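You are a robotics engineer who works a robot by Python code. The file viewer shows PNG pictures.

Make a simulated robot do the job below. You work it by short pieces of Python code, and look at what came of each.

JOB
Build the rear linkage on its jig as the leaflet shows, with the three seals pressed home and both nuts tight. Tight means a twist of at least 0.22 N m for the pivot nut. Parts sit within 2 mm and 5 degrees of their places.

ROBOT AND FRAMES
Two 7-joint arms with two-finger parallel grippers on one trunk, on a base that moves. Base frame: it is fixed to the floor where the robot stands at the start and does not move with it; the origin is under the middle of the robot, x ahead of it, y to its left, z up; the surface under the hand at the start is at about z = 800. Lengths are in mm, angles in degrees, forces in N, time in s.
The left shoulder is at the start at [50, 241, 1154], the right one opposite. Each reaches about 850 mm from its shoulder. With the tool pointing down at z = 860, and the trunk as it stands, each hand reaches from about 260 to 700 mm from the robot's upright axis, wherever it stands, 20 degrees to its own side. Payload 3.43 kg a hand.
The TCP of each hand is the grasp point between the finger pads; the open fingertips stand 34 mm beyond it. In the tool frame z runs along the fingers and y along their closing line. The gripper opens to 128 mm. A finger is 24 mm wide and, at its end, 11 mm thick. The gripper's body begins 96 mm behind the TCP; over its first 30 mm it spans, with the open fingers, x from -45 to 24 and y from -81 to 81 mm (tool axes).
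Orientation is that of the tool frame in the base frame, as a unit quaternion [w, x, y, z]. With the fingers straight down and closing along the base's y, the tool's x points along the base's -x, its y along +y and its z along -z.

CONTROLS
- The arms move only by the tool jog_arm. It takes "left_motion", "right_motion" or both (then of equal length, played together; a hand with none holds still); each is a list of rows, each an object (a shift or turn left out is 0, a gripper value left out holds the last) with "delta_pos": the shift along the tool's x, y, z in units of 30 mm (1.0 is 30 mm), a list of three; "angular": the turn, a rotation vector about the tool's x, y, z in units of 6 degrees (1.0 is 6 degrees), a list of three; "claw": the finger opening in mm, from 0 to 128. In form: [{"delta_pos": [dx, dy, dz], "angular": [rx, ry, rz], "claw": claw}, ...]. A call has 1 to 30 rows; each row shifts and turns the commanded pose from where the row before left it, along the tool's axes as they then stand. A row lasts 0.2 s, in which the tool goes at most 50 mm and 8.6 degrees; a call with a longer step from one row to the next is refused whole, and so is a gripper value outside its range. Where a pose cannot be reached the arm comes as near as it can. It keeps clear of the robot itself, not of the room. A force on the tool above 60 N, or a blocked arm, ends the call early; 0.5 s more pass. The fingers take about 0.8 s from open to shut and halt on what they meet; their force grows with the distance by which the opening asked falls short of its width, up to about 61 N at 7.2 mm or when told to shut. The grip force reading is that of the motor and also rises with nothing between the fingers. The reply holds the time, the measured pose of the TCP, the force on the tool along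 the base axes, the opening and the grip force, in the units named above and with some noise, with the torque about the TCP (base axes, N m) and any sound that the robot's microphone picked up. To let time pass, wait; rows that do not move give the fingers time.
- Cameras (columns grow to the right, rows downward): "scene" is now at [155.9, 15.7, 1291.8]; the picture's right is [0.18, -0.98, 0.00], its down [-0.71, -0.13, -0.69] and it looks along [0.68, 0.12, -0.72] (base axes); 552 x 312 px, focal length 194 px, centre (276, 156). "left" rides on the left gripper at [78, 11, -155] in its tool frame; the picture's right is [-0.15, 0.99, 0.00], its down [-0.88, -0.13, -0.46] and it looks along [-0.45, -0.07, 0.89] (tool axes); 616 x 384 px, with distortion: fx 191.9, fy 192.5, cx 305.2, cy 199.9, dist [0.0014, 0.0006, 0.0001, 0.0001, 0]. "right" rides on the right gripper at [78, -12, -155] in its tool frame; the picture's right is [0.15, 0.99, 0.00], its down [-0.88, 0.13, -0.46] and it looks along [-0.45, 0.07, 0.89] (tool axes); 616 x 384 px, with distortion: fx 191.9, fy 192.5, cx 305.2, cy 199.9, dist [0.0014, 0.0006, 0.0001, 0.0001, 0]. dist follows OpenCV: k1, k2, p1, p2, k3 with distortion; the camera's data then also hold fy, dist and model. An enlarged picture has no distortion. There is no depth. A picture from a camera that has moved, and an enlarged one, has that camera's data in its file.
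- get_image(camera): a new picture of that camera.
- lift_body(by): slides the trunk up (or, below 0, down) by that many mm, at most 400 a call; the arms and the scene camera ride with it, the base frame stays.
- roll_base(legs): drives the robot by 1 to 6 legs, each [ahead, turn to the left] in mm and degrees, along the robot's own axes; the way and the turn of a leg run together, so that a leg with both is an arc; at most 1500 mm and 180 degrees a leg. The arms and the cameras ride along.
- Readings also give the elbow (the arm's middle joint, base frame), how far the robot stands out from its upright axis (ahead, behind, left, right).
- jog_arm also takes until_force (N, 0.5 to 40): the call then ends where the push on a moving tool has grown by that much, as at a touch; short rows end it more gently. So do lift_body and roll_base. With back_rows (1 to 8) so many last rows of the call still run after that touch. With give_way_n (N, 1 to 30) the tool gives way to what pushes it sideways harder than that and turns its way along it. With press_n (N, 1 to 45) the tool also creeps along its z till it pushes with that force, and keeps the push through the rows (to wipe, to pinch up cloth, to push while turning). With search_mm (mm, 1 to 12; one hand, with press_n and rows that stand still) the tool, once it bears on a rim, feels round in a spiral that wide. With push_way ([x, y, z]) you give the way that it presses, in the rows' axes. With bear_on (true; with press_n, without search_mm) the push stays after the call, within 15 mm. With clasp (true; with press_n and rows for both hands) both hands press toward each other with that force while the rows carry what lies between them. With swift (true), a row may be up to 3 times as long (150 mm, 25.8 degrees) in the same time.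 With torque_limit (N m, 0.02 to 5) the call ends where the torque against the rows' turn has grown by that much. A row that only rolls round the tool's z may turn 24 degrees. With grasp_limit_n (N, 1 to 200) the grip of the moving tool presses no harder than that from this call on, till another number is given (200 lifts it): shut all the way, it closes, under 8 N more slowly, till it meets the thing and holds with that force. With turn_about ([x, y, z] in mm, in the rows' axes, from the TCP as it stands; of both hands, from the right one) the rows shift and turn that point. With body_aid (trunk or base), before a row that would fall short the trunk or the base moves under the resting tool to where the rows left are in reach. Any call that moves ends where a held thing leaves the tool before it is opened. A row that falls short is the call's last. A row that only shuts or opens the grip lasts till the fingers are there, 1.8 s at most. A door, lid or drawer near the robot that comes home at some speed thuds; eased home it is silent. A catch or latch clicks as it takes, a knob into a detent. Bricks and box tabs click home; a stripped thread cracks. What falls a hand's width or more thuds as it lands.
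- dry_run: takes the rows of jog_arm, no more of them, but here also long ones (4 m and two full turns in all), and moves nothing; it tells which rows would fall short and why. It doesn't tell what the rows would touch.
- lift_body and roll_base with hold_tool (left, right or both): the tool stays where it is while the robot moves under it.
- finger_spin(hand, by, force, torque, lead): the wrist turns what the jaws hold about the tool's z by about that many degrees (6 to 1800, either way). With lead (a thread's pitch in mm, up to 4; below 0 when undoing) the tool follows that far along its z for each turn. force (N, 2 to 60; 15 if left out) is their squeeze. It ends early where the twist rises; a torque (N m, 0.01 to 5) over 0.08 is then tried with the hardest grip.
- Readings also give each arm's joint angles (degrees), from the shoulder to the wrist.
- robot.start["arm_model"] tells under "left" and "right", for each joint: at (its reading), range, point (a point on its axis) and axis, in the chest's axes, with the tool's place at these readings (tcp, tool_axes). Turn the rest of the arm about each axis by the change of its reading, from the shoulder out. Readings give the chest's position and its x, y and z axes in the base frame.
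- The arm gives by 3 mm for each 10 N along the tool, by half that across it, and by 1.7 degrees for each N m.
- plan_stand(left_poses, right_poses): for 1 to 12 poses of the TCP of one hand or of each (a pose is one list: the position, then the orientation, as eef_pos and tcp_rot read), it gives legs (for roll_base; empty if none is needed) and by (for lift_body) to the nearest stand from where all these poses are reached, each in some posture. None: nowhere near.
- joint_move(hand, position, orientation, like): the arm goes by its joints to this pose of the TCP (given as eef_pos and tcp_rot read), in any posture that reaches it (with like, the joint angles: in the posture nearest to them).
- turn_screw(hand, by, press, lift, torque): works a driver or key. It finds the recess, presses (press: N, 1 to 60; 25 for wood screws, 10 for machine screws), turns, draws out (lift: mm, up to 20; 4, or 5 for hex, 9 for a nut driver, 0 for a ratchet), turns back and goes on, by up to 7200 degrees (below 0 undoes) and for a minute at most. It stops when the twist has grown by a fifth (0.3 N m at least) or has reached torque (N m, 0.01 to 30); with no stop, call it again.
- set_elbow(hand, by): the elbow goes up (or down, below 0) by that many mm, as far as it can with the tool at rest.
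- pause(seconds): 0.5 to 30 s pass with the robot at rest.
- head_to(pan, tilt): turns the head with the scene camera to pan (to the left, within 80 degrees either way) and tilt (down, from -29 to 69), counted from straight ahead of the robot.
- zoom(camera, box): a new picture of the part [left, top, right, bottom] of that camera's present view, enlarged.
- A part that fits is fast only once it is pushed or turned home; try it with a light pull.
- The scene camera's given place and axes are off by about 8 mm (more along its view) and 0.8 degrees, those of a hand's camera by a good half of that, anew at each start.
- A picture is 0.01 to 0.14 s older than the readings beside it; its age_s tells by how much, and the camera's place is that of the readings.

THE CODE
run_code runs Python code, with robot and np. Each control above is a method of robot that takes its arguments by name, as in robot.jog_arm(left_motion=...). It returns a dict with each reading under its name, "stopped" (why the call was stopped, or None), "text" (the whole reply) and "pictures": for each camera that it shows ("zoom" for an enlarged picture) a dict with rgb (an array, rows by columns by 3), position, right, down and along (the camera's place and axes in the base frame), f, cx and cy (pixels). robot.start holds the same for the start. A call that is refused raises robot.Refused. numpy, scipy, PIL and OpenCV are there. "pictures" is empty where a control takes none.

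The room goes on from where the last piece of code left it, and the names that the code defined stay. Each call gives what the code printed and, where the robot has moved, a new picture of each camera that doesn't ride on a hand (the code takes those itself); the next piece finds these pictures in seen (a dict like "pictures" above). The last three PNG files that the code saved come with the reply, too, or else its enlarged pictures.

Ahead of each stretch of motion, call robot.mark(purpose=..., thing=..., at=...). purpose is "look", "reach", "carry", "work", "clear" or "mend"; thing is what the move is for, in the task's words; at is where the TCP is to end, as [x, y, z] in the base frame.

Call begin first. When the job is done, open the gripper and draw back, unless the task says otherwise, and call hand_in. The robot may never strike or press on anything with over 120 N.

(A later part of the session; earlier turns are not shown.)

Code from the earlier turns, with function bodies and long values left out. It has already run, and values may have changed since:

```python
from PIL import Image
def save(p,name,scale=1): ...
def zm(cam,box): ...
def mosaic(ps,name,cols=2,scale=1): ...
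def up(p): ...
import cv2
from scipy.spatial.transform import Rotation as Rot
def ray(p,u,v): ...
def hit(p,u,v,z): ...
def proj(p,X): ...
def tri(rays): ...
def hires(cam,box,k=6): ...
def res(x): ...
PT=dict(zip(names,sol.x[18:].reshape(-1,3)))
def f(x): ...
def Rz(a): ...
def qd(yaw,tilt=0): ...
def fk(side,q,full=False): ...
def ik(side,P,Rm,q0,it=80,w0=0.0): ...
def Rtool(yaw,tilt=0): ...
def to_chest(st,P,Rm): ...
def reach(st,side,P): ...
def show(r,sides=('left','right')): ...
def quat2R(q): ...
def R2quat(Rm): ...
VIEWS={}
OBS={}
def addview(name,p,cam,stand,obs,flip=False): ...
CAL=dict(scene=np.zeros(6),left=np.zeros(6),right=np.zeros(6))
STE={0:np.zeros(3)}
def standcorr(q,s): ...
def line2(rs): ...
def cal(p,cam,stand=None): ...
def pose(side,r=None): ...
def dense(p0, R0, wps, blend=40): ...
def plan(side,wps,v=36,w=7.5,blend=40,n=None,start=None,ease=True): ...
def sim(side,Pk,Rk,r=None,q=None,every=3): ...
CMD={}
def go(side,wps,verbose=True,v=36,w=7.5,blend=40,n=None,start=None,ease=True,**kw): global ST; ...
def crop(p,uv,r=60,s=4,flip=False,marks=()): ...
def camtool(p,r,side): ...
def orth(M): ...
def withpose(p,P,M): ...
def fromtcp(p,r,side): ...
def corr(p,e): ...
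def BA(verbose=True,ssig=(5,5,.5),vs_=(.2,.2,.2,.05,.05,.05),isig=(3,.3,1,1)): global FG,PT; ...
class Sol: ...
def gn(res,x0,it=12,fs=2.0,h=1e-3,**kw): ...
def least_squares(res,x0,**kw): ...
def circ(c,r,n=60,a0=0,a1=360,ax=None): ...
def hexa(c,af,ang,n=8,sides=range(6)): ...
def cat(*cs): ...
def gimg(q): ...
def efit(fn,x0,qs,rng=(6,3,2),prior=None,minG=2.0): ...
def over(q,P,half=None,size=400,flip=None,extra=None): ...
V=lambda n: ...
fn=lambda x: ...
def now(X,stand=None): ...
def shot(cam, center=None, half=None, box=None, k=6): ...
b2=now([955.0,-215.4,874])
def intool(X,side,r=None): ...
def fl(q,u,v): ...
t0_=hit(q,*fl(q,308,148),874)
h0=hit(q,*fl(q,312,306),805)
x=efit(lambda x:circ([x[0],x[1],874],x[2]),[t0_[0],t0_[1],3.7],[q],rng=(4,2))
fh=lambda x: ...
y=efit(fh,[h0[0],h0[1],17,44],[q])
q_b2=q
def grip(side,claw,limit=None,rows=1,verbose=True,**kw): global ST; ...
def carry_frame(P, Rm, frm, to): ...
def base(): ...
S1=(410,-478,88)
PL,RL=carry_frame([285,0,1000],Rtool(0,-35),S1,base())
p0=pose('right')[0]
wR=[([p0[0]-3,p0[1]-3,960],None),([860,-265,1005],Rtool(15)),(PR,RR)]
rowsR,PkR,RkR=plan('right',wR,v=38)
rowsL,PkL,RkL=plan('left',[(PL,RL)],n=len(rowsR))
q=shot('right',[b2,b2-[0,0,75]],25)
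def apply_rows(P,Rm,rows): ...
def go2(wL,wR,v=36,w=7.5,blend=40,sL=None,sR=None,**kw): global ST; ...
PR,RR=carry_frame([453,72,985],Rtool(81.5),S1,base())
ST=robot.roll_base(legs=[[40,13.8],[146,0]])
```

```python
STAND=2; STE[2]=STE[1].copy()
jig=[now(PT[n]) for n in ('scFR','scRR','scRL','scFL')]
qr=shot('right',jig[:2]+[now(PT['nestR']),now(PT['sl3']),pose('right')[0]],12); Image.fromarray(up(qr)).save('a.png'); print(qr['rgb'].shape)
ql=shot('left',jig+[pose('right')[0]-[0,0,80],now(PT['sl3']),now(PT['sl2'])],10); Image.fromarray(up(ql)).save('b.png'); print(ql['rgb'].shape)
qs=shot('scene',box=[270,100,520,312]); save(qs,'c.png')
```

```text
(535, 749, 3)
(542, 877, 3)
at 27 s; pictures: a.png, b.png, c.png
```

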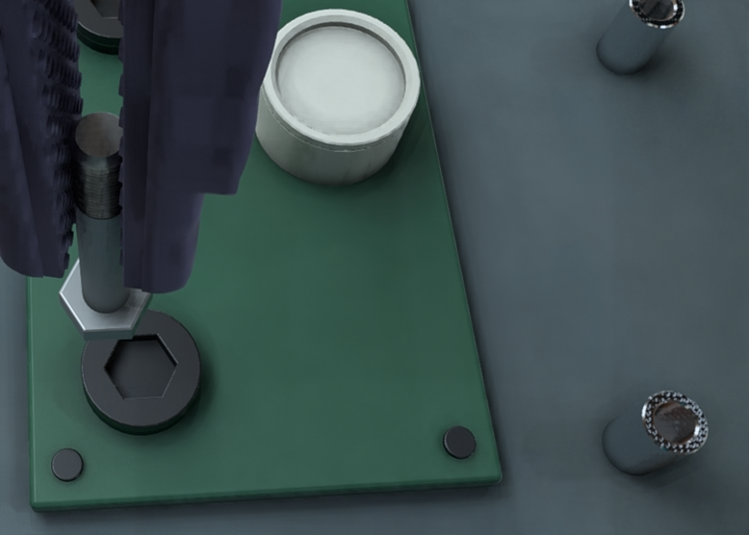

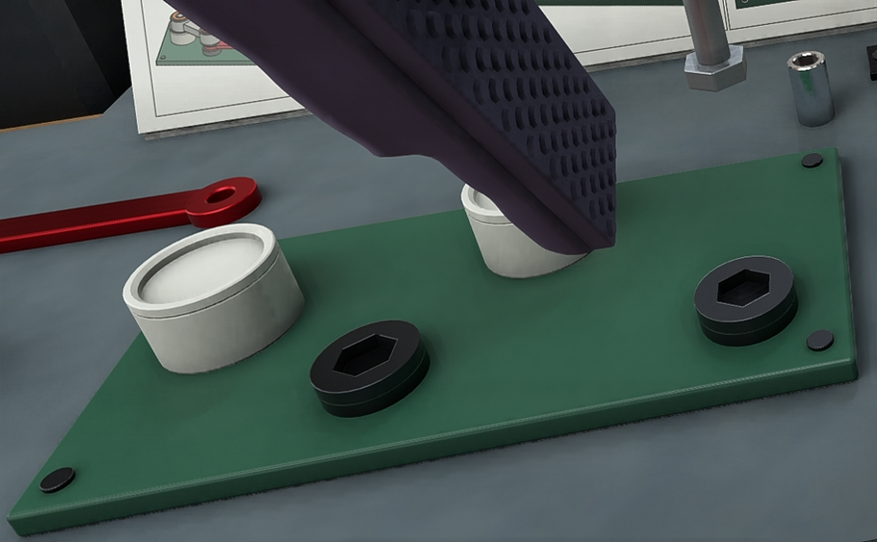

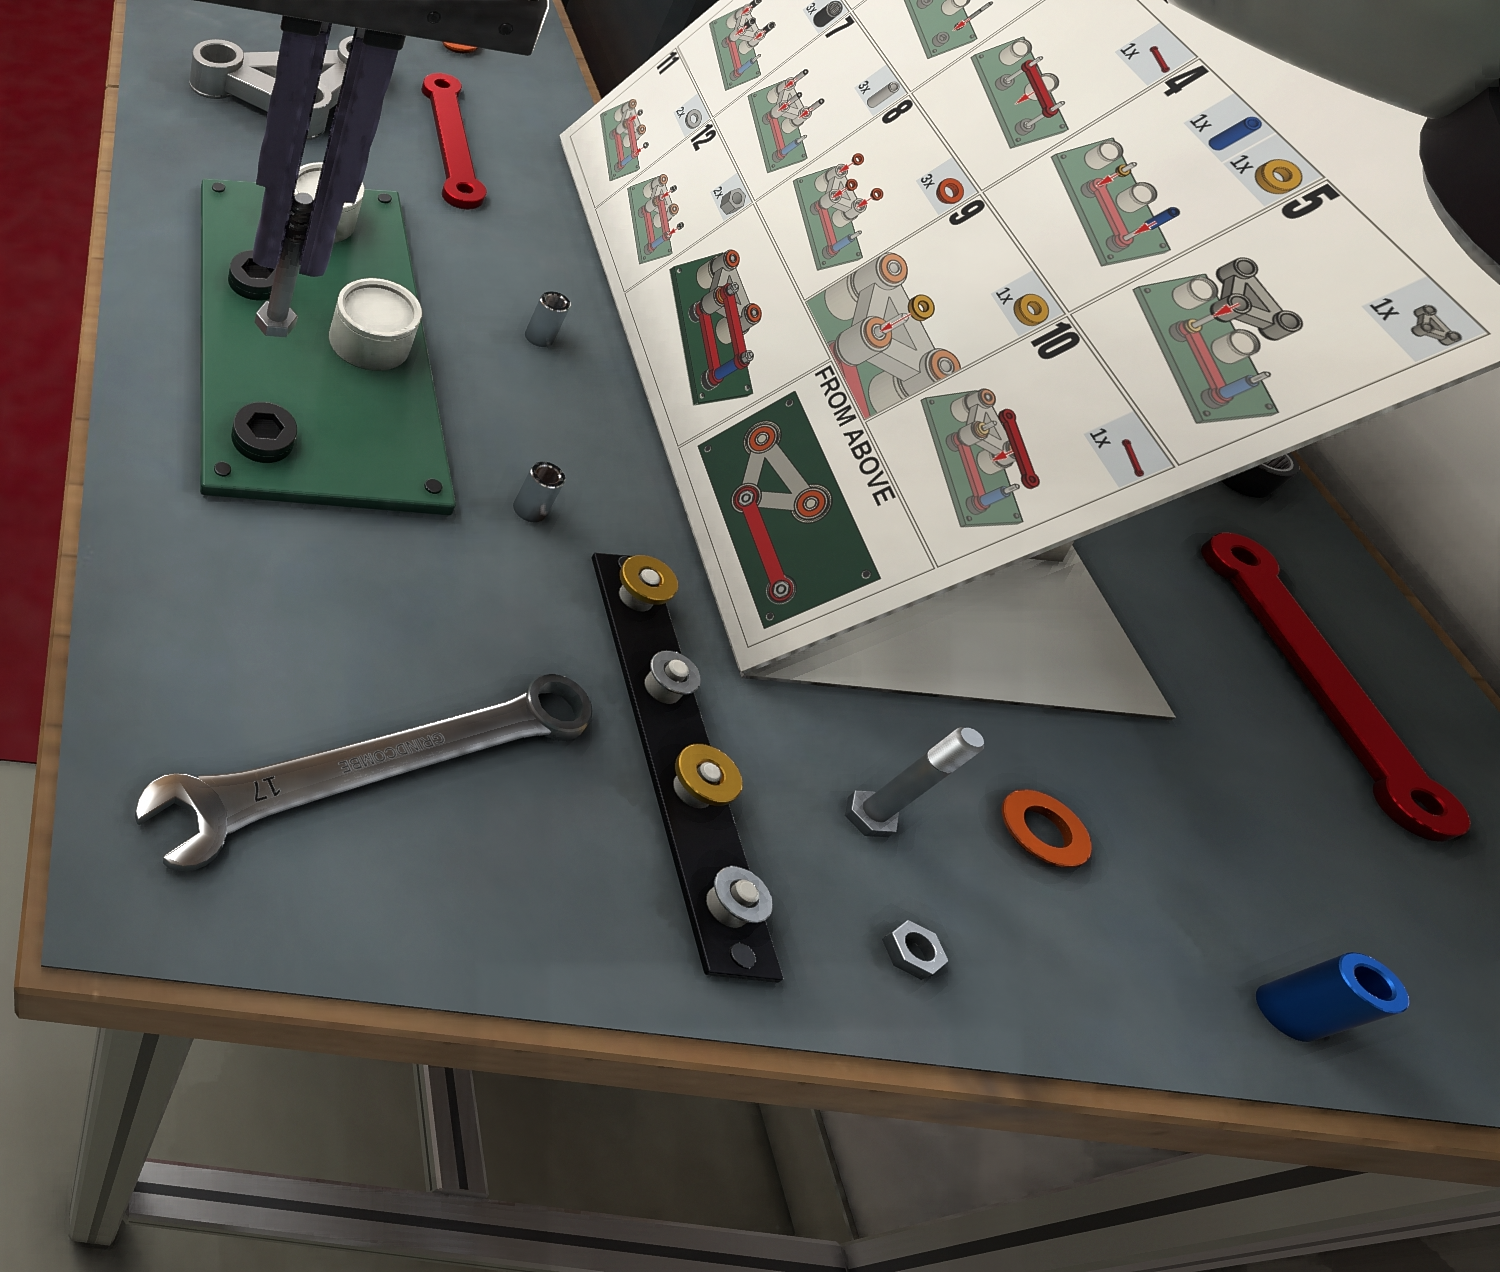

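```python
def addshot(name,q,obs,flip=False):
    addview(name,q['raw'],q['cam'],STAND,obs,flip); VIEWS[name]['rd']=q['rd']; VIEWS[name]['q']=standcorr(q,STE[STAND])
addshot('R3',qr,dict(scFR=(67,465),scRR=(460,442),hexR=(140,368),nestR=(342,77),sl3=(676,421)),True)
addshot('L3',ql,dict(scFR=(820,339),scRR=(812,159),scFL=(57,478),hexR=(744,287),hexL=(367,356),nestL=(200,266),lk2=(221,195),sl3=(806,60)),True)
addshot('S3',qs,dict(scFR=(222,468),scRR=(433,485),scFL=(217,187),scRL=(384,198),hexR=(265,425),nestR=(379,305),sl3=(547,473),sl2=(556,300),gold1=(650,577),wash1=(679,667),gold2=(711,772),wash2=(746,890),ring=(560,702),nut1=(919,945),seal2=(1049,824),bolt1=(970,738),spacer=(1375,980),l2a=(1242,554),l2b=(1428,800),lk1=(441,83),lk2=(464,188),rkA=(214,51),leafTR=(1489,333),lbase=(1175,716)))
SHAPE={}
for n in ('scFR','scRR','scRL','scFL'): SHAPE[n]=(lambda c,r:circ(c,r,40),4.0)
for n in ('hexR','hexL'): SHAPE[n]=(lambda c,r:hexa(c,r,2.6),17.3)
for n in ('nestR','nestL'): SHAPE[n]=(lambda c,r:circ(c,r,80),18.5)
def refine(views,names=None,showit=True):
    out=[]
    for v in views:
        q=VIEWS[v]['q']
        for n in (names or SHAPE):
            if v not in OBS[n]: continue
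            f_,r0=SHAPE[n]; z=PT[n][2]; c=hit(q,*OBS[n][v],z)
            x=efit(lambda x:f_([x[0],x[1],z],x[2]),[c[0],c[1],r0],[q],rng=(3,2),prior=[1,1,.3])
            uv=proj(q,[x[0],x[1],z]); print(v,n,'d',uv-OBS[n][v],'r %.2f'%x[2],efit.info) if showit else None
            OBS[n][v]=tuple(uv); out.append(over(q,f_([x[0],x[1],z],x[2])[0],size=150))
    return out
out=refine(['R0','R1','R3','L0','L1','L3','S0','S1','S3'],showit=True); mosaic(out,'a.png',12)
```

```text
R0 scFR d [0.28 0.34] r 4.73 n 40 med 0.17
R0 scRR d [0.1  1.08] r 4.59 n 40 med 0.30
R0 scFL d [-0.33  0.78] r 4.57 n 40 med 0.38
R0 hexR d [1.4  0.51] r 17.31 n 48 med 0.09
R0 nestR d [-0.72 -0.6 ] r 19.61 n 79 med 0.22
R1 scFR d [0.79 1.19] r 4.24 n 40 med 0.29
R1 scRR d [0.22 0.46] r 4.74 n 40 med 0.16
R1 hexR d [0.72 0.01] r 17.17 n 48 med 0.16
R3 scFR d [0.64 1.81] r 4.17 n 40 med 0.28
R3 scRR d [ 0.01 -0.  ] r 4.43 n 40 med 0.19
R3 hexR d [0.04 2.2 ] r 17.77 n 46 med 0.25
R3 nestR d [-0.12 -0.36] r 19.01 n 74 med 0.41
L0 scFR d [-0.18  0.29] r 4.50 n 40 med 0.33
L0 scRR d [-0.23 -0.49] r 4.74 n 40 med 0.25
L0 scRL d [0.05 0.31] r 4.50 n 40 med 0.38
L0 scFL d [ 0.29 -0.52] r 4.70 n 40 med 0.25
L0 hexR d [-1.56  0.29] r 17.34 n 48 med 0.16
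L0 hexL d [-0.29 -0.47] r 17.44 n 48 med 0.05
L0 nestR d [-0.51  1.  ] r 19.23 n 71 med 0.46
L0 nestL d [-0.2  -0.22] r 19.79 n 72 med 0.16
L1 scFR d [0.46 0.11] r 4.64 n 40 med 0.07
L1 scRR d [0.36 0.73] r 4.65 n 40 med 0.22
L1 scFL d [0.12 0.02] r 4.69 n 40 med 0.19
L1 hexR d [-0.1 -2.1] r 17.14 n 48 med 0.16
L1 hexL d [ 0.57 -0.26] r 17.08 n 48 med 0.02
L1 nestR d [0.18 1.47] r 19.19 n 71 med 0.33
L3 scFR d [0.99 0.47] r 4.34 n 40 med 0.30
L3 scRR d [0.8  0.13] r 4.39 n 40 med 0.20
L3 scFL d [ 0.42 -0.18] r 4.37 n 39 med 0.36
L3 hexR d [0.97 0.03] r 17.20 n 48 med 0.24
L3 hexL d [2.29 1.59] r 17.23 n 48 med 0.29
L3 nestL d [-0.99 -0.37] r 19.35 n 65 med 0.24
S0 scFR d [-0.25  0.78] r 4.36 n 40 med 0.43
S0 scRR d [ 0.19 -0.54] r 3.98 n 40 med 0.31
S0 scRL d [0.16 1.03] r 4.72 n 40 med 0.40
S0 scFL d [-0.2   0.72] r 4.63 n 40 med 0.27
S0 hexR d [-0.14  0.09] r 17.17 n 48 med 0.02
S0 hexL d [-0.19 -0.51] r 17.18 n 48 med 0.08
S0 nestR d [-0.09  1.19] r 19.74 n 79 med 0.23
S0 nestL d [-0.4   1.67] r 19.57 n 70 med 0.18
S1 scFR d [-0.85 -0.26] r 4.70 n 40 med 0.21
S1 scRR d [-0.31 -0.27] r 4.74 n 40 med 0.15
S1 scRL d [ 0.32 -0.63] r 4.24 n 40 med 0.30
S1 hexR d [-0.51  0.31] r 17.24 n 48 med 0.19
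S1 nestR d [0.1  0.92] r 19.82 n 59 med 0.08
S1 nestL d [-0.14  1.25] r 20.16 n 73 med 0.46
S3 scFR d [0.09 0.93] r 4.70 n 40 med 0.15
S3 scRR d [0.01 1.23] r 4.64 n 40 med 0.32
S3 scRL d [ 0.43 -0.93] r 4.24 n 40 med 0.31
S3 scFL d [ 0.81 -0.73] r 4.27 n 40 med 0.35
S3 hexR d [-0.29 -0.01] r 17.27 n 48 med 0.23
S3 nestR d [-0.41  2.38] r 19.58 n 75 med 0.16
at 27 s; pictures: a.png
```

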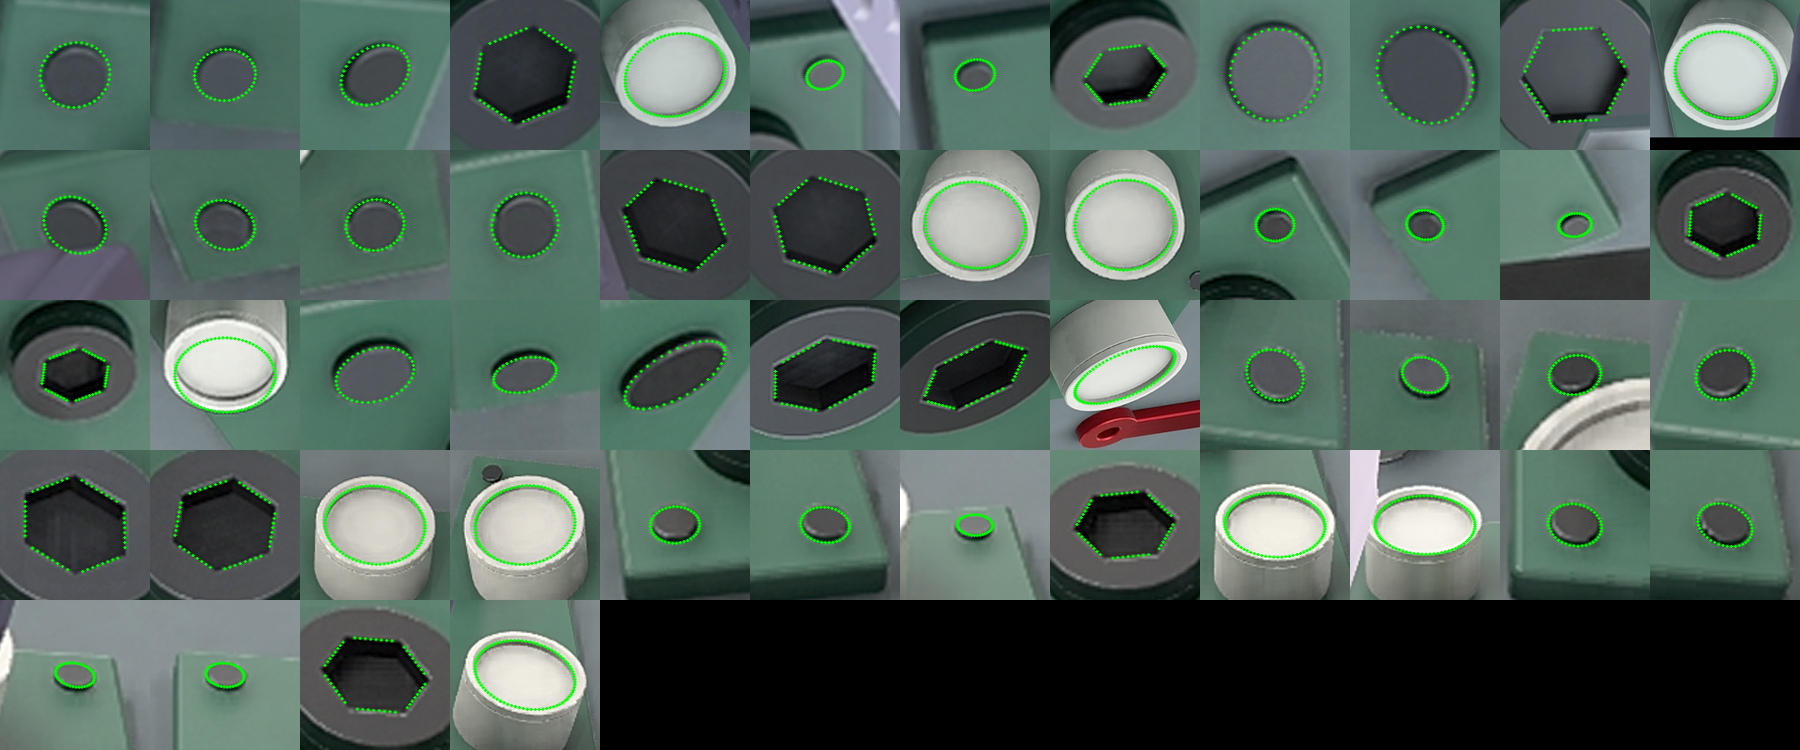

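```python
del OBS['nestR']['L1']
addview('R2b',q_b2['raw'],'right',1,dict(l2b=(97,243)),True); VIEWS['R2b']['rd']=q_b2['rd']
OBS['bolt2']['R2b']=tuple(proj(q_b2,[956.9,-215.38,874]))
ISIG=(.1,.05,.05,.05)
BA(isig=ISIG,ssig=(2,2,.2))
for n in ('scFR','scRR','scRL','scFL','hexR','hexL','nestR','nestL','bolt1','bolt2','seal2','spacer','l2a','l2b','gold1'): print(n,now(PT[n]))
def renew(q):
    n=corr(q['raw'] if q['cam']=='scene' else fromtcp(q['raw'],q['rd'],q['cam']),CAL[q['cam']]); n.update(raw=q['raw'],rd=q['rd'],cam=q['cam']); return n
def vnow(name):
    q=dict(VIEWS[name]['q']); s=STE[STAND]; q['position']=now(q['position'])
    for k in ('right','down','along'): q[k]=Rz(-s[2]).apply(q[k])
    return q
qr,ql,qs=vnow('R3'),vnow('L3'),vnow('S3')
c,e=tri([ray(qr,*fl(qr,105,296)),ray(ql,*fl(ql,715,59)),ray(qs,276,316)]); print(c,e)
fh=lambda x:hexa(x[:3],x[3],x[4])
y=efit(fh,[*c,17,2.5],[qr,ql,qs],rng=(5,3,2),prior=[2,2,2,.3,10]); print(y,efit.info,intool(y[:3],'right'))
t,e=tri([ray(qr,*fl(qr,98,137)),ray(qs,304,199)]); print('top',t,e,intool(t,'right'))
mosaic([over(q_,fh(y)[0]) for q_ in (qr,ql,qs)],'a.png',3)
```

```text
S0 rms 0.71 leafTR 2.2 [-0.84  0.67 -0.01  0.03  0.05 -0.09]
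L0 rms 0.63 rkA 2.3 [-0.05  0.04  0.04  0.01  0.01 -0.01]
R0 rms 0.54 rkA 1.2 [ 0.05  0.07 -0.12 -0.01  0.02  0.03]
S1 rms 0.57 nut1 1.9 [ 0.42 -0.4  -0.35  0.02 -0.03  0.04]
R1 rms 0.45 seal2 1.0 [-0.02  0.01  0.06  0.01 -0.02 -0.  ]
L1 rms 0.83 ring 2.2 [ 0.04  0.02 -0.11 -0.03 -0.01 -0.01]
R2 rms 0.57 spacer 1.6 [-0.1  -0.32  0.06  0.03 -0.01 -0.02]
S2 rms 1.07 leafTR 2.7 [ 0.5   0.31  1.24  0.02  0.04 -0.05]
R3 rms 0.51 nestR 0.8 [ 0.02 -0.04 -0.02  0.01  0.01 -0.  ]
L3 rms 0.52 sl3 1.5 [ 0.04 -0.08  0.05  0.01  0.01 -0.03]
S3 rms 22.48 leafTR 152.5 [-0.09 -0.7  -0.97 -0.05 -0.04  0.11]
R2b rms 0.17 bolt2 0.3 [ 0.09  0.17 -0.01 -0.03  0.02  0.  ]
cost 683.8295013233544
scene [  0.15  -1.99 -13.53   0.27   0.28   0.01   0.03   0.    -0.01  -0.02] sd [0.83 0.89 0.98 0.09 0.08 0.08 0.09 0.05 0.05 0.05]
left [ 3.35 -3.65 15.09 -0.58  0.24  0.27 -0.05  0.01 -0.05 -0.  ] sd [0.25 0.27 0.54 0.07 0.06 0.05 0.09 0.05 0.05 0.05]
right [-2.29  0.25  2.07 -0.16 -0.04  0.39 -0.03 -0.01  0.   -0.02] sd [0.26 0.24 0.58 0.06 0.06 0.05 0.09 0.05 0.05 0.05]
STE {0: array([0., 0., 0.]), 1: array([-2.15, -1.01,  0.1 ]), 2: array([-1.19, -0.17,  0.07])} finger [-0.34  0.65] res [ 0.4  0.2 -0.7 -0.6  0.2 -0.7 -1.3  0.3  0.9  0.6 -0.   0.3 -0.6 -0.6  0.5 -3.7 -1.3  0.6  1.5  3.4]
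scFR [438.71 -69.26 811.5 ]
scRR [548.75 -64.28 811.35]
scRL [537.36 173.1  811.97]
scFL [427.91 168.12 811.47]
hexR [459.51 -44.37 821.31]
hexL [454.14  80.54 820.73]
nestR [521.05  38.86 837.38]
nestL [493.96 145.34 837.84]
bolt1 [ 722.16 -207.94  876.58]
bolt2 [ 955.56 -215.89  875.7 ]
seal2 [ 792.56 -204.31  807.85]
spacer [ 856.65 -264.16  842.34]
l2a [950.8  -44.53 807.16]
l2b [ 958.68 -169.13  807.74]
gold1 [ 642.94 -113.97  824.4 ]
[451.39 -54.77 913.89] [0.6745334549439393, 0.34953114460562495, 0.4445964766873824]
[451.73 -53.95 913.94  17.06   2.35] n 115 med 0.47 [-0.33 -0.1  72.36]
top [452.2  -55.86 987.16] [0.19365519693639516, 0.19365519693637734] [ 1.54 -0.22 -0.86]
at 27 s; pictures: a.png
```

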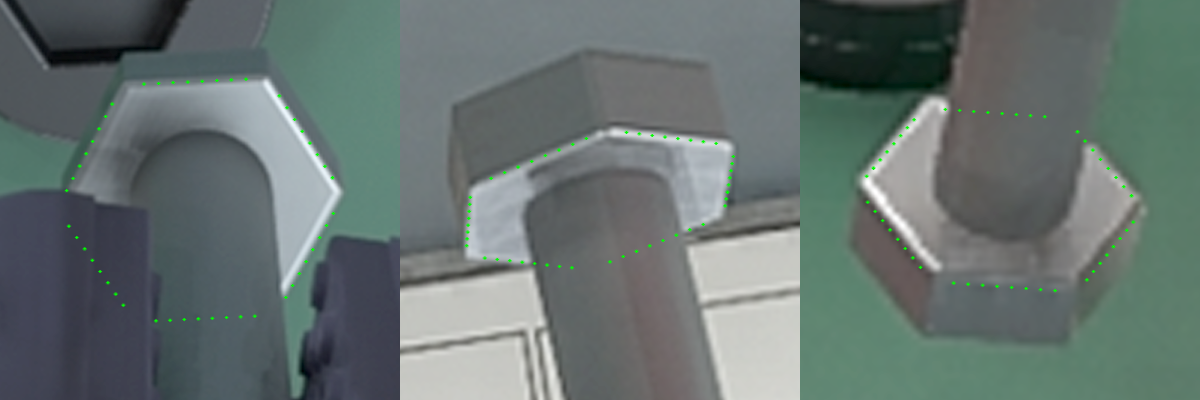

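```python
del OBS['leafTR']['S3']
BA(False,isig=ISIG,ssig=(2,2,.2))
qr,ql,qs=vnow('R3'),vnow('L3'),vnow('S3')
y=efit(fh,y,[qr,ql,qs],rng=(3,2),prior=[2,2,2,.3,10]); hd=intool(y[:3],'right'); print(y,hd)
tp=hit(qr,*fl(qr,98,137),y[2]+70); print('top',tp,intool(tp,'right'))
hx=now(PT['hexR']); print(hx,now(PT['hexL']))
Rt=Rtool(81.8); Pt=hx+[0,0,6.4+4]-Rt@hd; print(Pt)
robot.mark(purpose='carry',thing='bolt',at=list(Pt-[0,0,10]))
go('right',[(Pt+[0,0,25],Rt),(Pt,None,None,15)],v=25,blend=10)
def both(X,half=14,cams=('right','left')):
    return [shot(c,X,half) for c in cams]
qr,ql,qs=both([hx,hx+[0,0,30]],cams=('right','left','scene'))
mosaic([up(qr),up(ql),qs],'a.png',3)
```

```text
cost 144.59268517510128
scene [  0.48  -1.33 -13.14   0.3    0.24   0.03  -0.02  -0.02  -0.     0.01] sd [0.82 0.88 0.97 0.09 0.08 0.08 0.09 0.05 0.05 0.05]
left [ 3.23 -3.49 15.21 -0.53  0.27  0.28 -0.05  0.   -0.04 -0.  ] sd [0.25 0.27 0.54 0.07 0.06 0.05 0.09 0.05 0.05 0.05]
right [-2.5   0.61  2.17 -0.06  0.02  0.4   0.   -0.03  0.01 -0.02] sd [0.26 0.24 0.58 0.06 0.06 0.05 0.09 0.05 0.05 0.05]
STE {0: array([0., 0., 0.]), 1: array([-2.11, -0.45,  0.09]), 2: array([-1.28,  0.08,  0.06])} finger [-0.36  0.61] res [ 0.4  0.1 -0.8 -0.6  0.2 -0.7 -1.2  0.2  0.9  0.5  0.2  0.3 -0.5 -0.5  0.5 -3.6 -1.2  0.7  1.6  3.3]
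[451.71 -53.93 913.61  17.     2.33] [-0.34 -0.08 72.69]
top [451.96 -53.91 983.61] [-0.35  0.27  2.69]
[459.42 -44.44 821.03] [453.97  80.47 820.51]
[459.29 -44.76 904.12]
t 28.4 stopped: None base [406.8, -603.8, 88.2] chest z 1156.6
  right [459.3 -45.2 903.4] yaw 81.6 z-axis [-0.001, 0.002, -1.0] F [-0.6, -0.7, -0.9] T [0.02, -0.01, -0.02] w 8.8 g 31.3 elb [675.3, -252.9, 1156.4] q [89.6, 7.4, -92.7, 59.3, -89.0, 87.3, -121.4]
  >> ["right joints allow a turn about the tool's z of: [290.0, -50.0]", 'stops so far: 1']
   err [ 0.01 -0.44 -0.72] [ 0.09  0.08 -0.24]
at 28 s; pictures: scene, a.png
```

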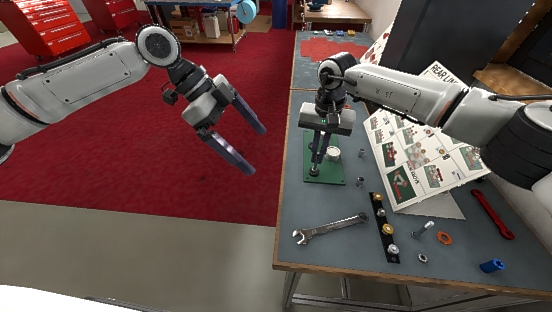

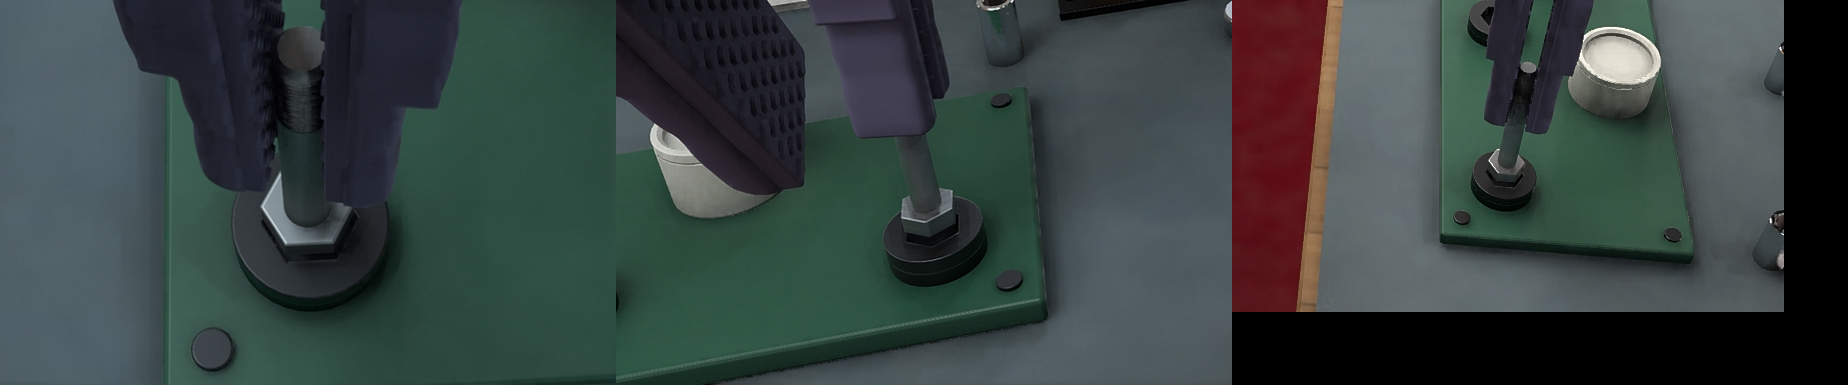

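```python
def relfit(qs_,fa,xa,fb,xb,pa=None,pb=None,rng=(5,3,2),size=300):
    # a: target, b: held part; each fitted in each camera at a fixed height; rays then give b-a
    out=[];rays=[];A=[];B=[]
    for q in qs_:
        a=efit(lambda x:fa([x[0],x[1],xa[2]],*x[2:]),[xa[0],xa[1],*xa[3:]],[q],rng=rng,prior=pa); ia=efit.info
        b=efit(lambda x:fb([x[0],x[1],xb[2]],*x[2:]),[xb[0],xb[1],*xb[3:]],[q],rng=rng,prior=pb)
        d=np.array([*b[:2],xb[2]])-q['position']; d/=np.linalg.norm(d)
        print(q['cam'],'target',a,ia,'| part',b,efit.info,'| part-target',b[:2]-a[:2])
        rays.append((np.r_[b[:2]-a[:2],xb[2]-xa[2]],d))
        out.append(over(q,fa([a[0],a[1],xa[2]],*a[2:])[0],size=size,extra=fb([b[0],b[1],xb[2]],*b[2:])[0]))
    if len(rays)>1: X,e=tri(rays); print('offset',X,e)
    else: X=rays[0][0]
    mosaic(out,'a.png',3); return X
def held(side,pt): P,Rm=pose(side); return P+Rm@np.array(pt)
h=held('right',hd)
off=relfit([qr,ql,qs],lambda c,r:circ(c,r,80),[*hx,17],lambda c,af,an:hexa(c,af,an),[*h,17,2.5],pa=[2,2,1],pb=[2,2,.3,5],size=500)
```

```text
right target [459.67 -44.98  16.63] n 57 med 0.32 | part [459.4  -44.8   16.98   2.57] n 34 med 0.08 | part-target [-0.27  0.18]
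left target [458.97 -44.53  16.78] n 74 med 0.22 | part [460.13 -44.3   17.32   3.27] n 41 med 0.22 | part-target [1.16 0.23]
scene target [459.85 -44.47  16.83] n 68 med 0.22 | part [459.23 -43.66  17.09   1.9 ] n 41 med 0.17 | part-target [-0.63  0.81]
offset [-0.5  -0.18 10.87] [0.24864127335946706, 0.08044724168534803, 0.28254742636402347]
at 28 s; pictures: a.png
```

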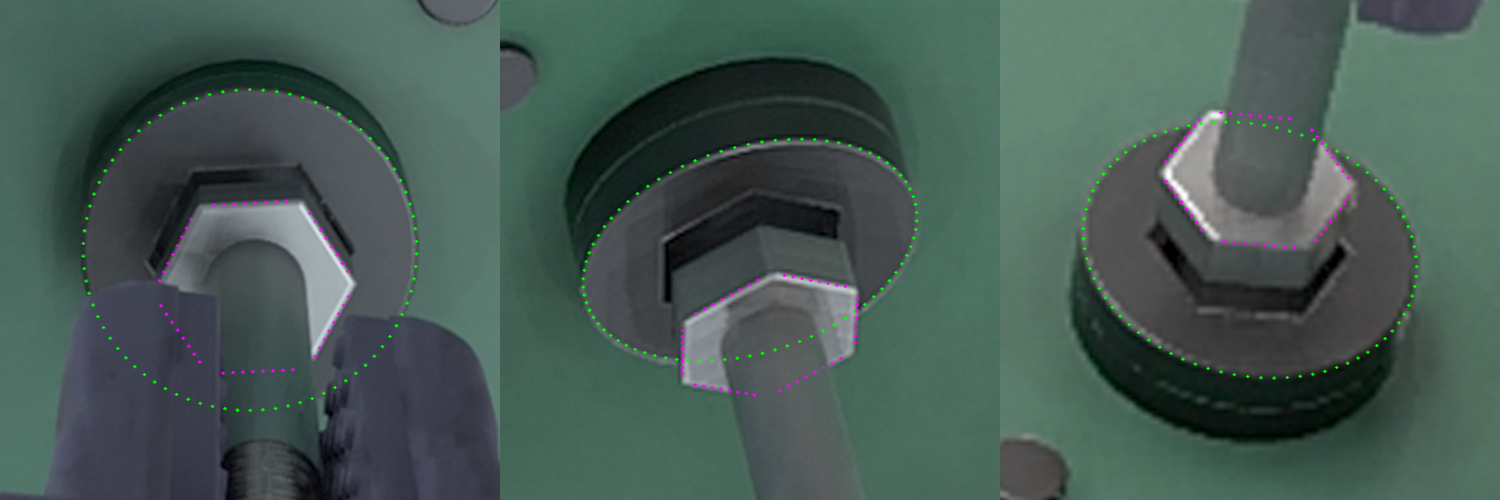

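```python
def rel(side,steps,verbose=True,**kw):
    # steps: world shifts (dx,dy,dz[,dyaw]), one row each
    global ST
    P0_,Rm=pose(side); rows=[]
    for s in steps:
        row=dict(delta_pos=(Rm.T@np.array(s[:3],float)/30).tolist())
        if len(s)>3 and s[3]:
            row['angular']=(Rm.T@np.array([0,0,s[3]/6])).tolist(); Rm=Rz(s[3]).as_matrix()@Rm
        if len(s)>4: row['claw']=s[4]
        rows.append(row)
    ST=robot.jog_arm(**{side+'_motion':rows},**kw)
    if verbose: show(ST,(side,)); print('   moved',pose(side)[0]-P0_)
    return ST
robot.mark(purpose='work',thing='bolt',at=[459.7,-45,892])
rel('right',[(0.4,0.2,-1.5)]+[(0,0,-1.5)]*9,until_force=5)
qr,ql=both([hx,hx+[0,0,30]]); mosaic([up(qr),up(ql)],'a.png',2,1.4)
```

```text
t 31.0 stopped: stopped in row 10 (right hand): the force on the tool changed by as much as was asked; the commanded pose now lies on the row's line, as far along as the tool got base [406.8, -603.8, 88.2] chest z 1156.5
  right [459.4 -43.8 894. ] yaw 81.6 z-axis [-0.001, 0.002, -1.0] F [0.5, -0.6, 0.1] T [0.0, -0.02, -0.01] w 8.8 g 31.6 elb [676.3, -254.3, 1148.9] q [88.7, 7.4, -93.1, 59.1, -89.5, 86.5, -121.5]
  >> ["right joints allow a turn about the tool's z of: [290.0, -50.0]", 'stops so far: 1', "stopped in row 10 (right hand): the force on the tool changed by as much as was asked; the commanded pose now lies on the row's line, as far along as the tool got"]
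   moved [ 0.1  1.4 -9.4]
at 31 s; pictures: scene, a.png
```

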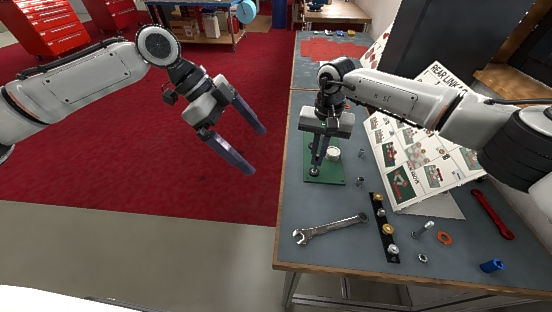

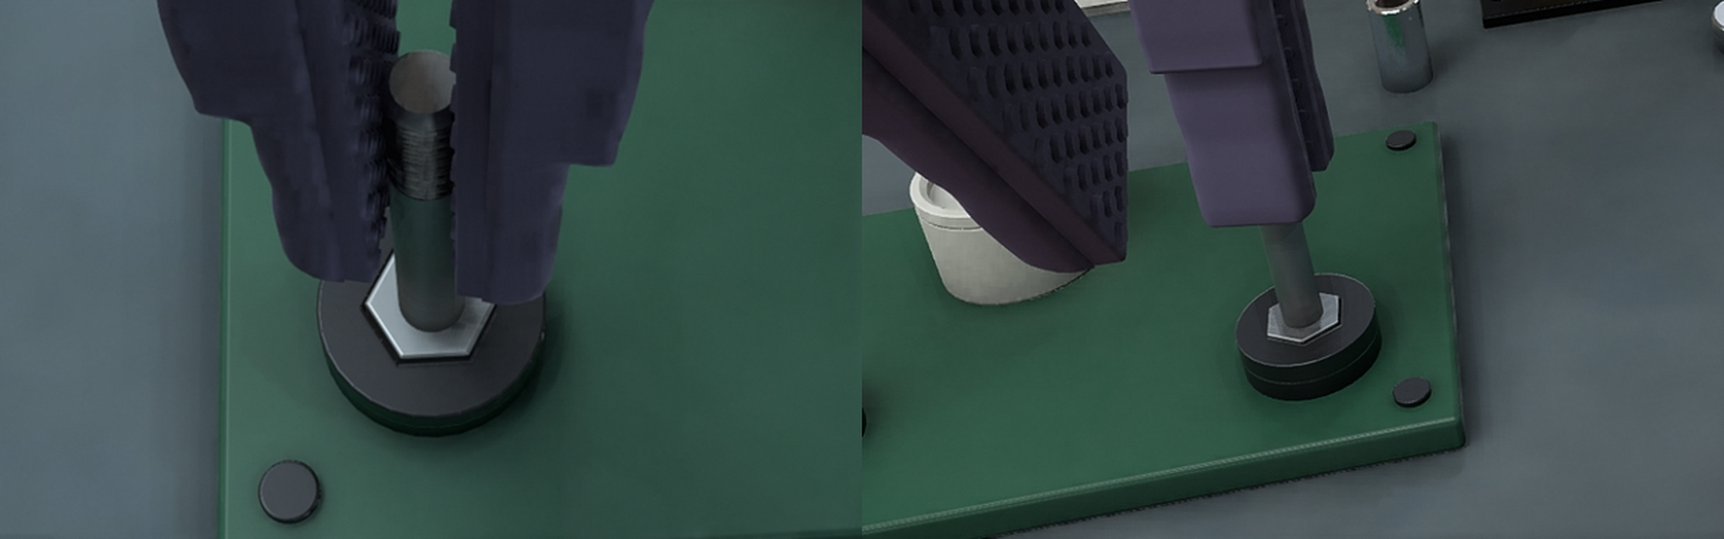

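```python
def press(side,N,rows=4,verbose=True,**kw):
    global ST
    P0_=pose(side)[0]
    ST=robot.jog_arm(**{side+'_motion':[dict(delta_pos=[0,0,0])]*rows},press_n=N,**kw)
    if verbose: show(ST,(side,)); print('   moved',pose(side)[0]-P0_)
    return ST
press('right',12)
robot.mark(purpose='clear',thing='bolt',at=[459.5,-44,935])
grip('right',32)
qr,ql=both([hx,hx+[0,0,70]]); mosaic([up(qr),up(ql)],'a.png',2,1.4)
```

```text
t 32.0 stopped: None base [406.8, -603.8, 88.2] chest z 1155.8
  right [459.4 -43.9 893.9] yaw 81.6 z-axis [-0.001, 0.004, -1.0] F [0.4, -1.7, 11.2] T [-0.1, -0.04, 0.0] w 8.8 g 31.9 elb [676.4, -253.2, 1147.0] q [88.6, 7.3, -93.1, 58.9, -89.6, 86.4, -121.6]
  >> ["right joints allow a turn about the tool's z of: [290.0, -50.0]", 'stops so far: 1']
   moved [ 0.  -0.1 -0.1]
t 33.2 stopped: None base [406.8, -603.8, 88.2] chest z 1156.1
  right [459.2 -43.5 893. ] yaw 81.6 z-axis [0.001, -0.002, -1.0] F [-0.7, -0.2, 0.7] T [0.01, -0.03, 0.01] w 32.1 g 0.1 elb [674.8, -251.9, 1146.4] q [88.6, 7.1, -93.1, 58.6, -89.5, 86.6, -121.8]
  >> ["right joints allow a turn about the tool's z of: [290.0, -50.0]", 'stops so far: 1']
at 33 s; pictures: scene, a.png
```

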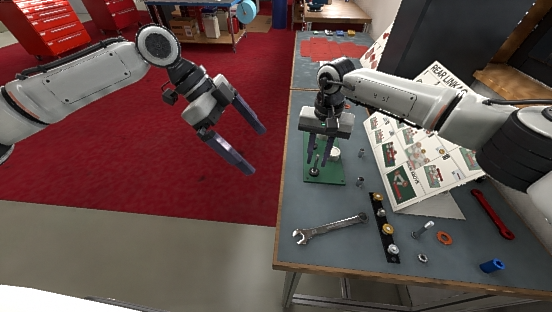

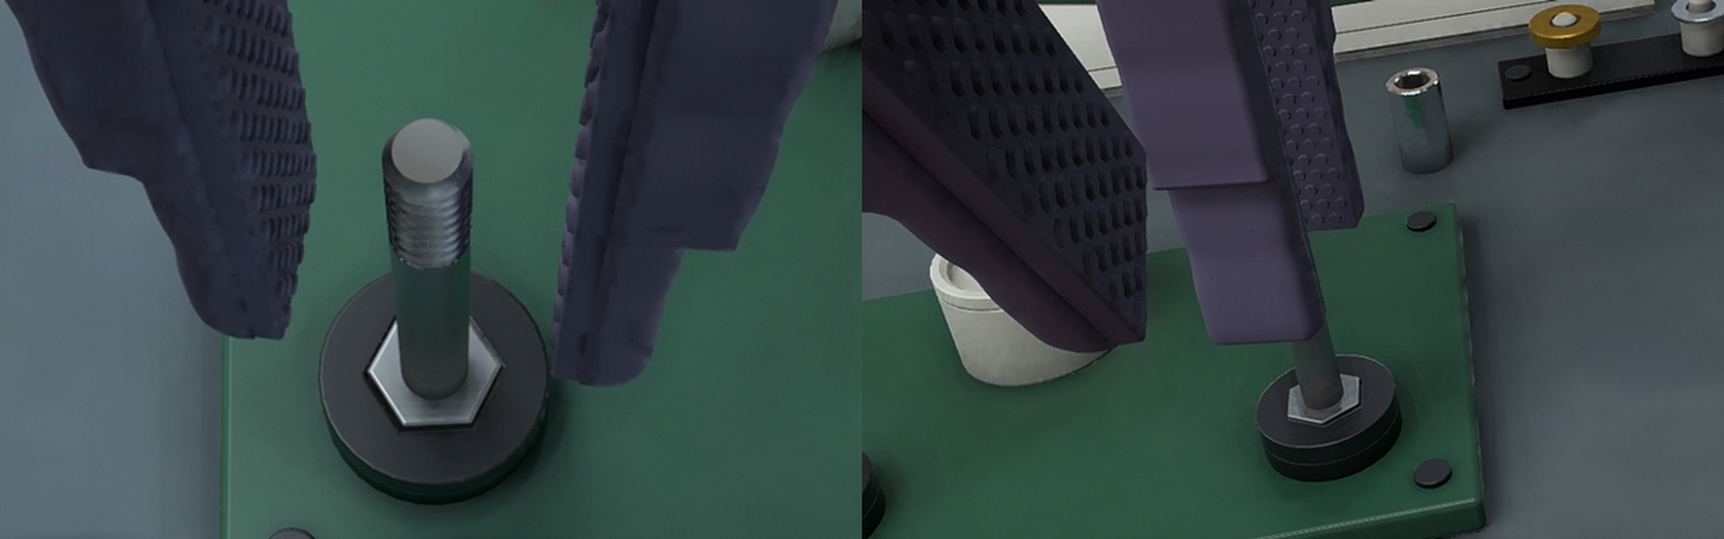

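```python
b1=now(PT['bolt1']); print(b1)
p0=pose('right')[0]
wp=[([p0[0],p0[1],950],None,None,25),([600,-190,965],Rtool(88)),([b1[0],b1[1],945],Rtool(92.8)),([b1[0],b1[1],882],None,None,20)]
rows,Pk,Rk=plan('right',wp,blend=25); sim('right',Pk,Rk); print(robot.dry_run(right_motion=rows)['text'])
robot.mark(purpose='reach',thing='second bolt',at=[b1[0],b1[1],882])
go('right',wp,blend=25)
q=shot('right',[b1,b1-[0,0,75]],25); Image.fromarray(up(q)).save('a.png')
t0_=b1
x=efit(lambda x:circ([x[0],x[1],877],x[2]),[b1[0],b1[1],3.85],[q],rng=(10,4,2)); print(x,efit.info,intool([x[0],x[1],877],'right'))
fh2=lambda x:hexa([x[0],x[1],807],x[2],x[3])
y=efit(fh2,[x[0],x[1],17,2.7],[q]); print(y,efit.info,intool([y[0],y[1],807],'right'))
mosaic([over(q,circ([x[0],x[1],877],x[2])[0]),over(q,fh2(y)[0])],'b.png')
```

```text
[ 721.91 -207.64  876.09]
   0 [459. -44. 905.] q [  90.    7.  -93.   58.  -89.   88. -122.] err 0.0 elbow [ 674. -253. 1153.]
   3 [493. -79. 954.] q [  94.   17.  -90.   75.  -86.   92. -117.] err 0.0 elbow [ 729. -264. 1178.]
   6 [ 564. -153.  961.] q [  95.   36.  -89.  101.  -85.   93. -113.] err 0.0 elbow [ 822. -307. 1181.]
   9 [ 652. -198.  956.] q [  95.   55.  -89.  114.  -85.   93. -123.] err 0.0 elbow [ 894. -375. 1174.]
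   12 [ 722. -208.  921.] q [  91.   66.  -91.  115.  -90.   90. -136.] err 0.0 elbow [ 927. -428. 1159.]
   15 [ 722. -208.  882.] q [  87.   66.  -94.  114.  -94.   85. -136.] err 0.0 elbow [ 926. -426. 1148.]
every row is in reach
t 36.8 stopped: None base [406.8, -603.8, 88.2] chest z 1157.3
  right [ 722.3 -207.5  875.9] yaw 93.0 z-axis [-0.006, 0.003, -1.0] F [-0.4, 0.1, 0.2] T [-0.02, -0.02, 0.01] w 32.1 g 0.0 elb [924.7, -427.2, 1146.7] q [84.9, 66.1, -92.8, 114.1, -95.0, 83.8, -136.4]
  >> ["right joints allow a turn about the tool's z of: [300.0, -30.0]", 'stops so far: 1']
   err [ 0.39  0.14 -6.1 ] [0.15 0.33 0.2 ]
[ 722.42 -208.41    3.79] n 60 med 0.01 [ 0.92 -0.07 -1.1 ]
[ 722.32 -208.61   16.82    4.64] n 35 med 0.17 [ 1.32 -0.35 68.9 ]
at 37 s; pictures: scene, a.png, b.png
```

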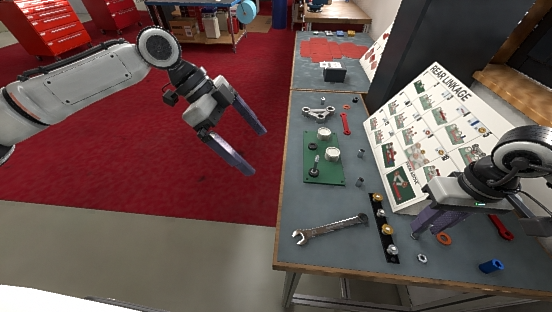

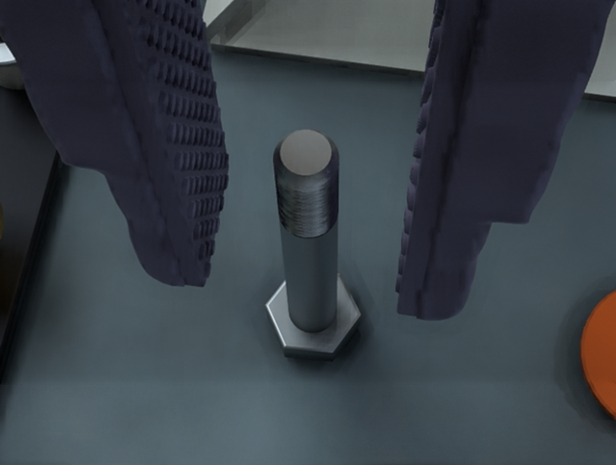

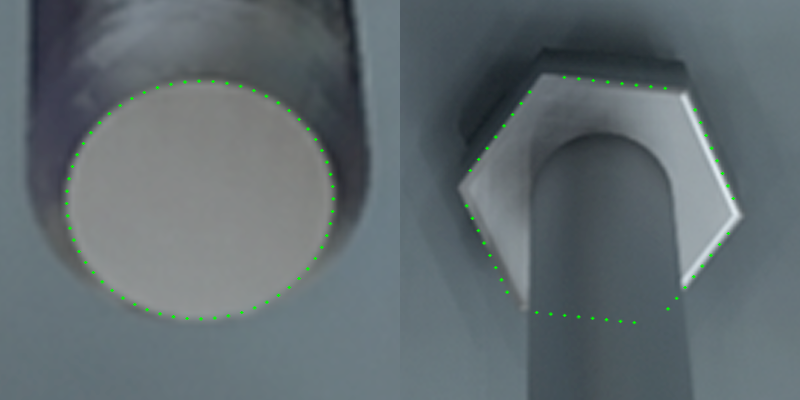

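```python
grip('right',0,30)
p0=pose('right')[0]
robot.mark(purpose='carry',thing='second bolt',at=[454,75,985])
go('right',[([p0[0],p0[1],935],None),([p0[0]-15,p0[1]-3,985],Rtool(80))],v=30)
ST=robot.roll_base(legs=[[0,23]]); show(ST)
```

```text
t 38.4 stopped: None base [406.8, -603.8, 88.2] chest z 1157.3
  right [ 721.8 -207.4  876.1] yaw 92.9 z-axis [-0.003, 0.006, -1.0] F [-0.2, 0.2, -0.1] T [-0.04, -0.03, 0.01] w 8.5 g 33.6 elb [924.7, -427.2, 1146.7] q [84.8, 66.0, -92.7, 114.2, -95.1, 83.8, -136.3]
  >> ["right joints allow a turn about the tool's z of: [300.0, -30.0]", 'stops so far: 1']
t 40.0 stopped: None base [406.8, -603.8, 88.2] chest z 1155.5
  right [ 707.6 -210.   985.5] yaw 79.9 z-axis [0.001, -0.002, -1.0] F [-0.3, -0.1, 0.1] T [0.04, 0.0, 0.03] w 8.5 g 33.7 elb [918.1, -415.3, 1183.0] q [98.7, 63.6, -87.9, 114.3, -82.3, 97.5, -120.3]
  >> ["right joints allow a turn about the tool's z of: [290.0, -50.0]", 'stops so far: 1']
   err [0.8 0.4 0.5] [-0.09 -0.07 -0.14]
t 41.7 stopped: None base [401.6, -603.2, 110.9] chest z 1155.5
  left [ 107.  -214.3 1000. ] yaw 23.2 z-axis [0.526, 0.227, -0.82] F [-0.6, -0.3, 0.0] T [0.0, 0.03, 0.04] w 128.0 g 0.0 elb [-127.1, -539.6, 1126.9] q [80.0, 52.0, -70.1, 101.0, 108.7, -76.0, -40.8]
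  right [ 528.8 -122.6  985. ] yaw 103.5 z-axis [-0.001, -0.004, -1.0] F [0.2, 0.4, -0.6] T [-0.01, 0.01, -0.02] w 8.5 g 33.3 elb [805.1, -228.4, 1179.2] q [98.6, 63.7, -87.8, 114.3, -82.2, 97.5, -121.0]
  >> ['stops so far: 1']
at 42 s; pictures: scene
```

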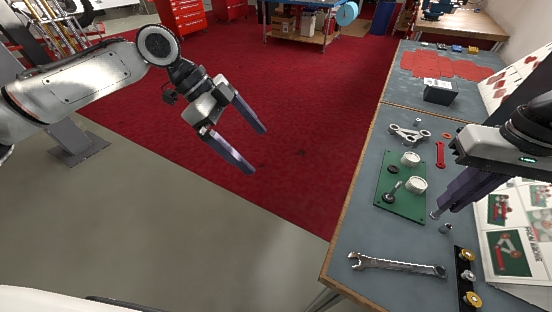

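```python
STAND=3; STE[3]=STE[2].copy()
robot.mark(purpose='look',thing='jig',at=list(pose('right')[0]))
ST=robot.head_to(pan=-32,tilt=44)
robot.mark(purpose='carry',thing='second bolt',at=[454,80,890])
hd2=np.array([1.3,0,69.1]); h=held('right',hd2)
jig=[now(PT[n]) for n in ('scFR','scRR','scRL','scFL')]
qr=shot('right',jig+[h],12); qs=shot('scene',jig+[h],12); ql=shot('left',jig+[h],12)
def mk(q,pts,flip=False):
    im=np.ascontiguousarray(q['rgb']).copy()
    for p in proj(q,np.array(pts)): cv2.drawMarker(im,(int(p[0]),int(p[1])),(0,255,0),cv2.MARKER_CROSS,8,1)
    return im[::-1,::-1] if flip else im
pts=[now(PT[n]) for n in ('scFR','scRR','scRL','scFL','hexR','hexL','nestR','nestL')]+[h]
Image.fromarray(mk(qr,pts,True)).save('a.png');Image.fromarray(mk(qs,pts)).save('b.png');Image.fromarray(mk(ql,pts,True)).save('c.png')
```

```text
at 43 s; pictures: scene, a.png, b.png, c.png
```

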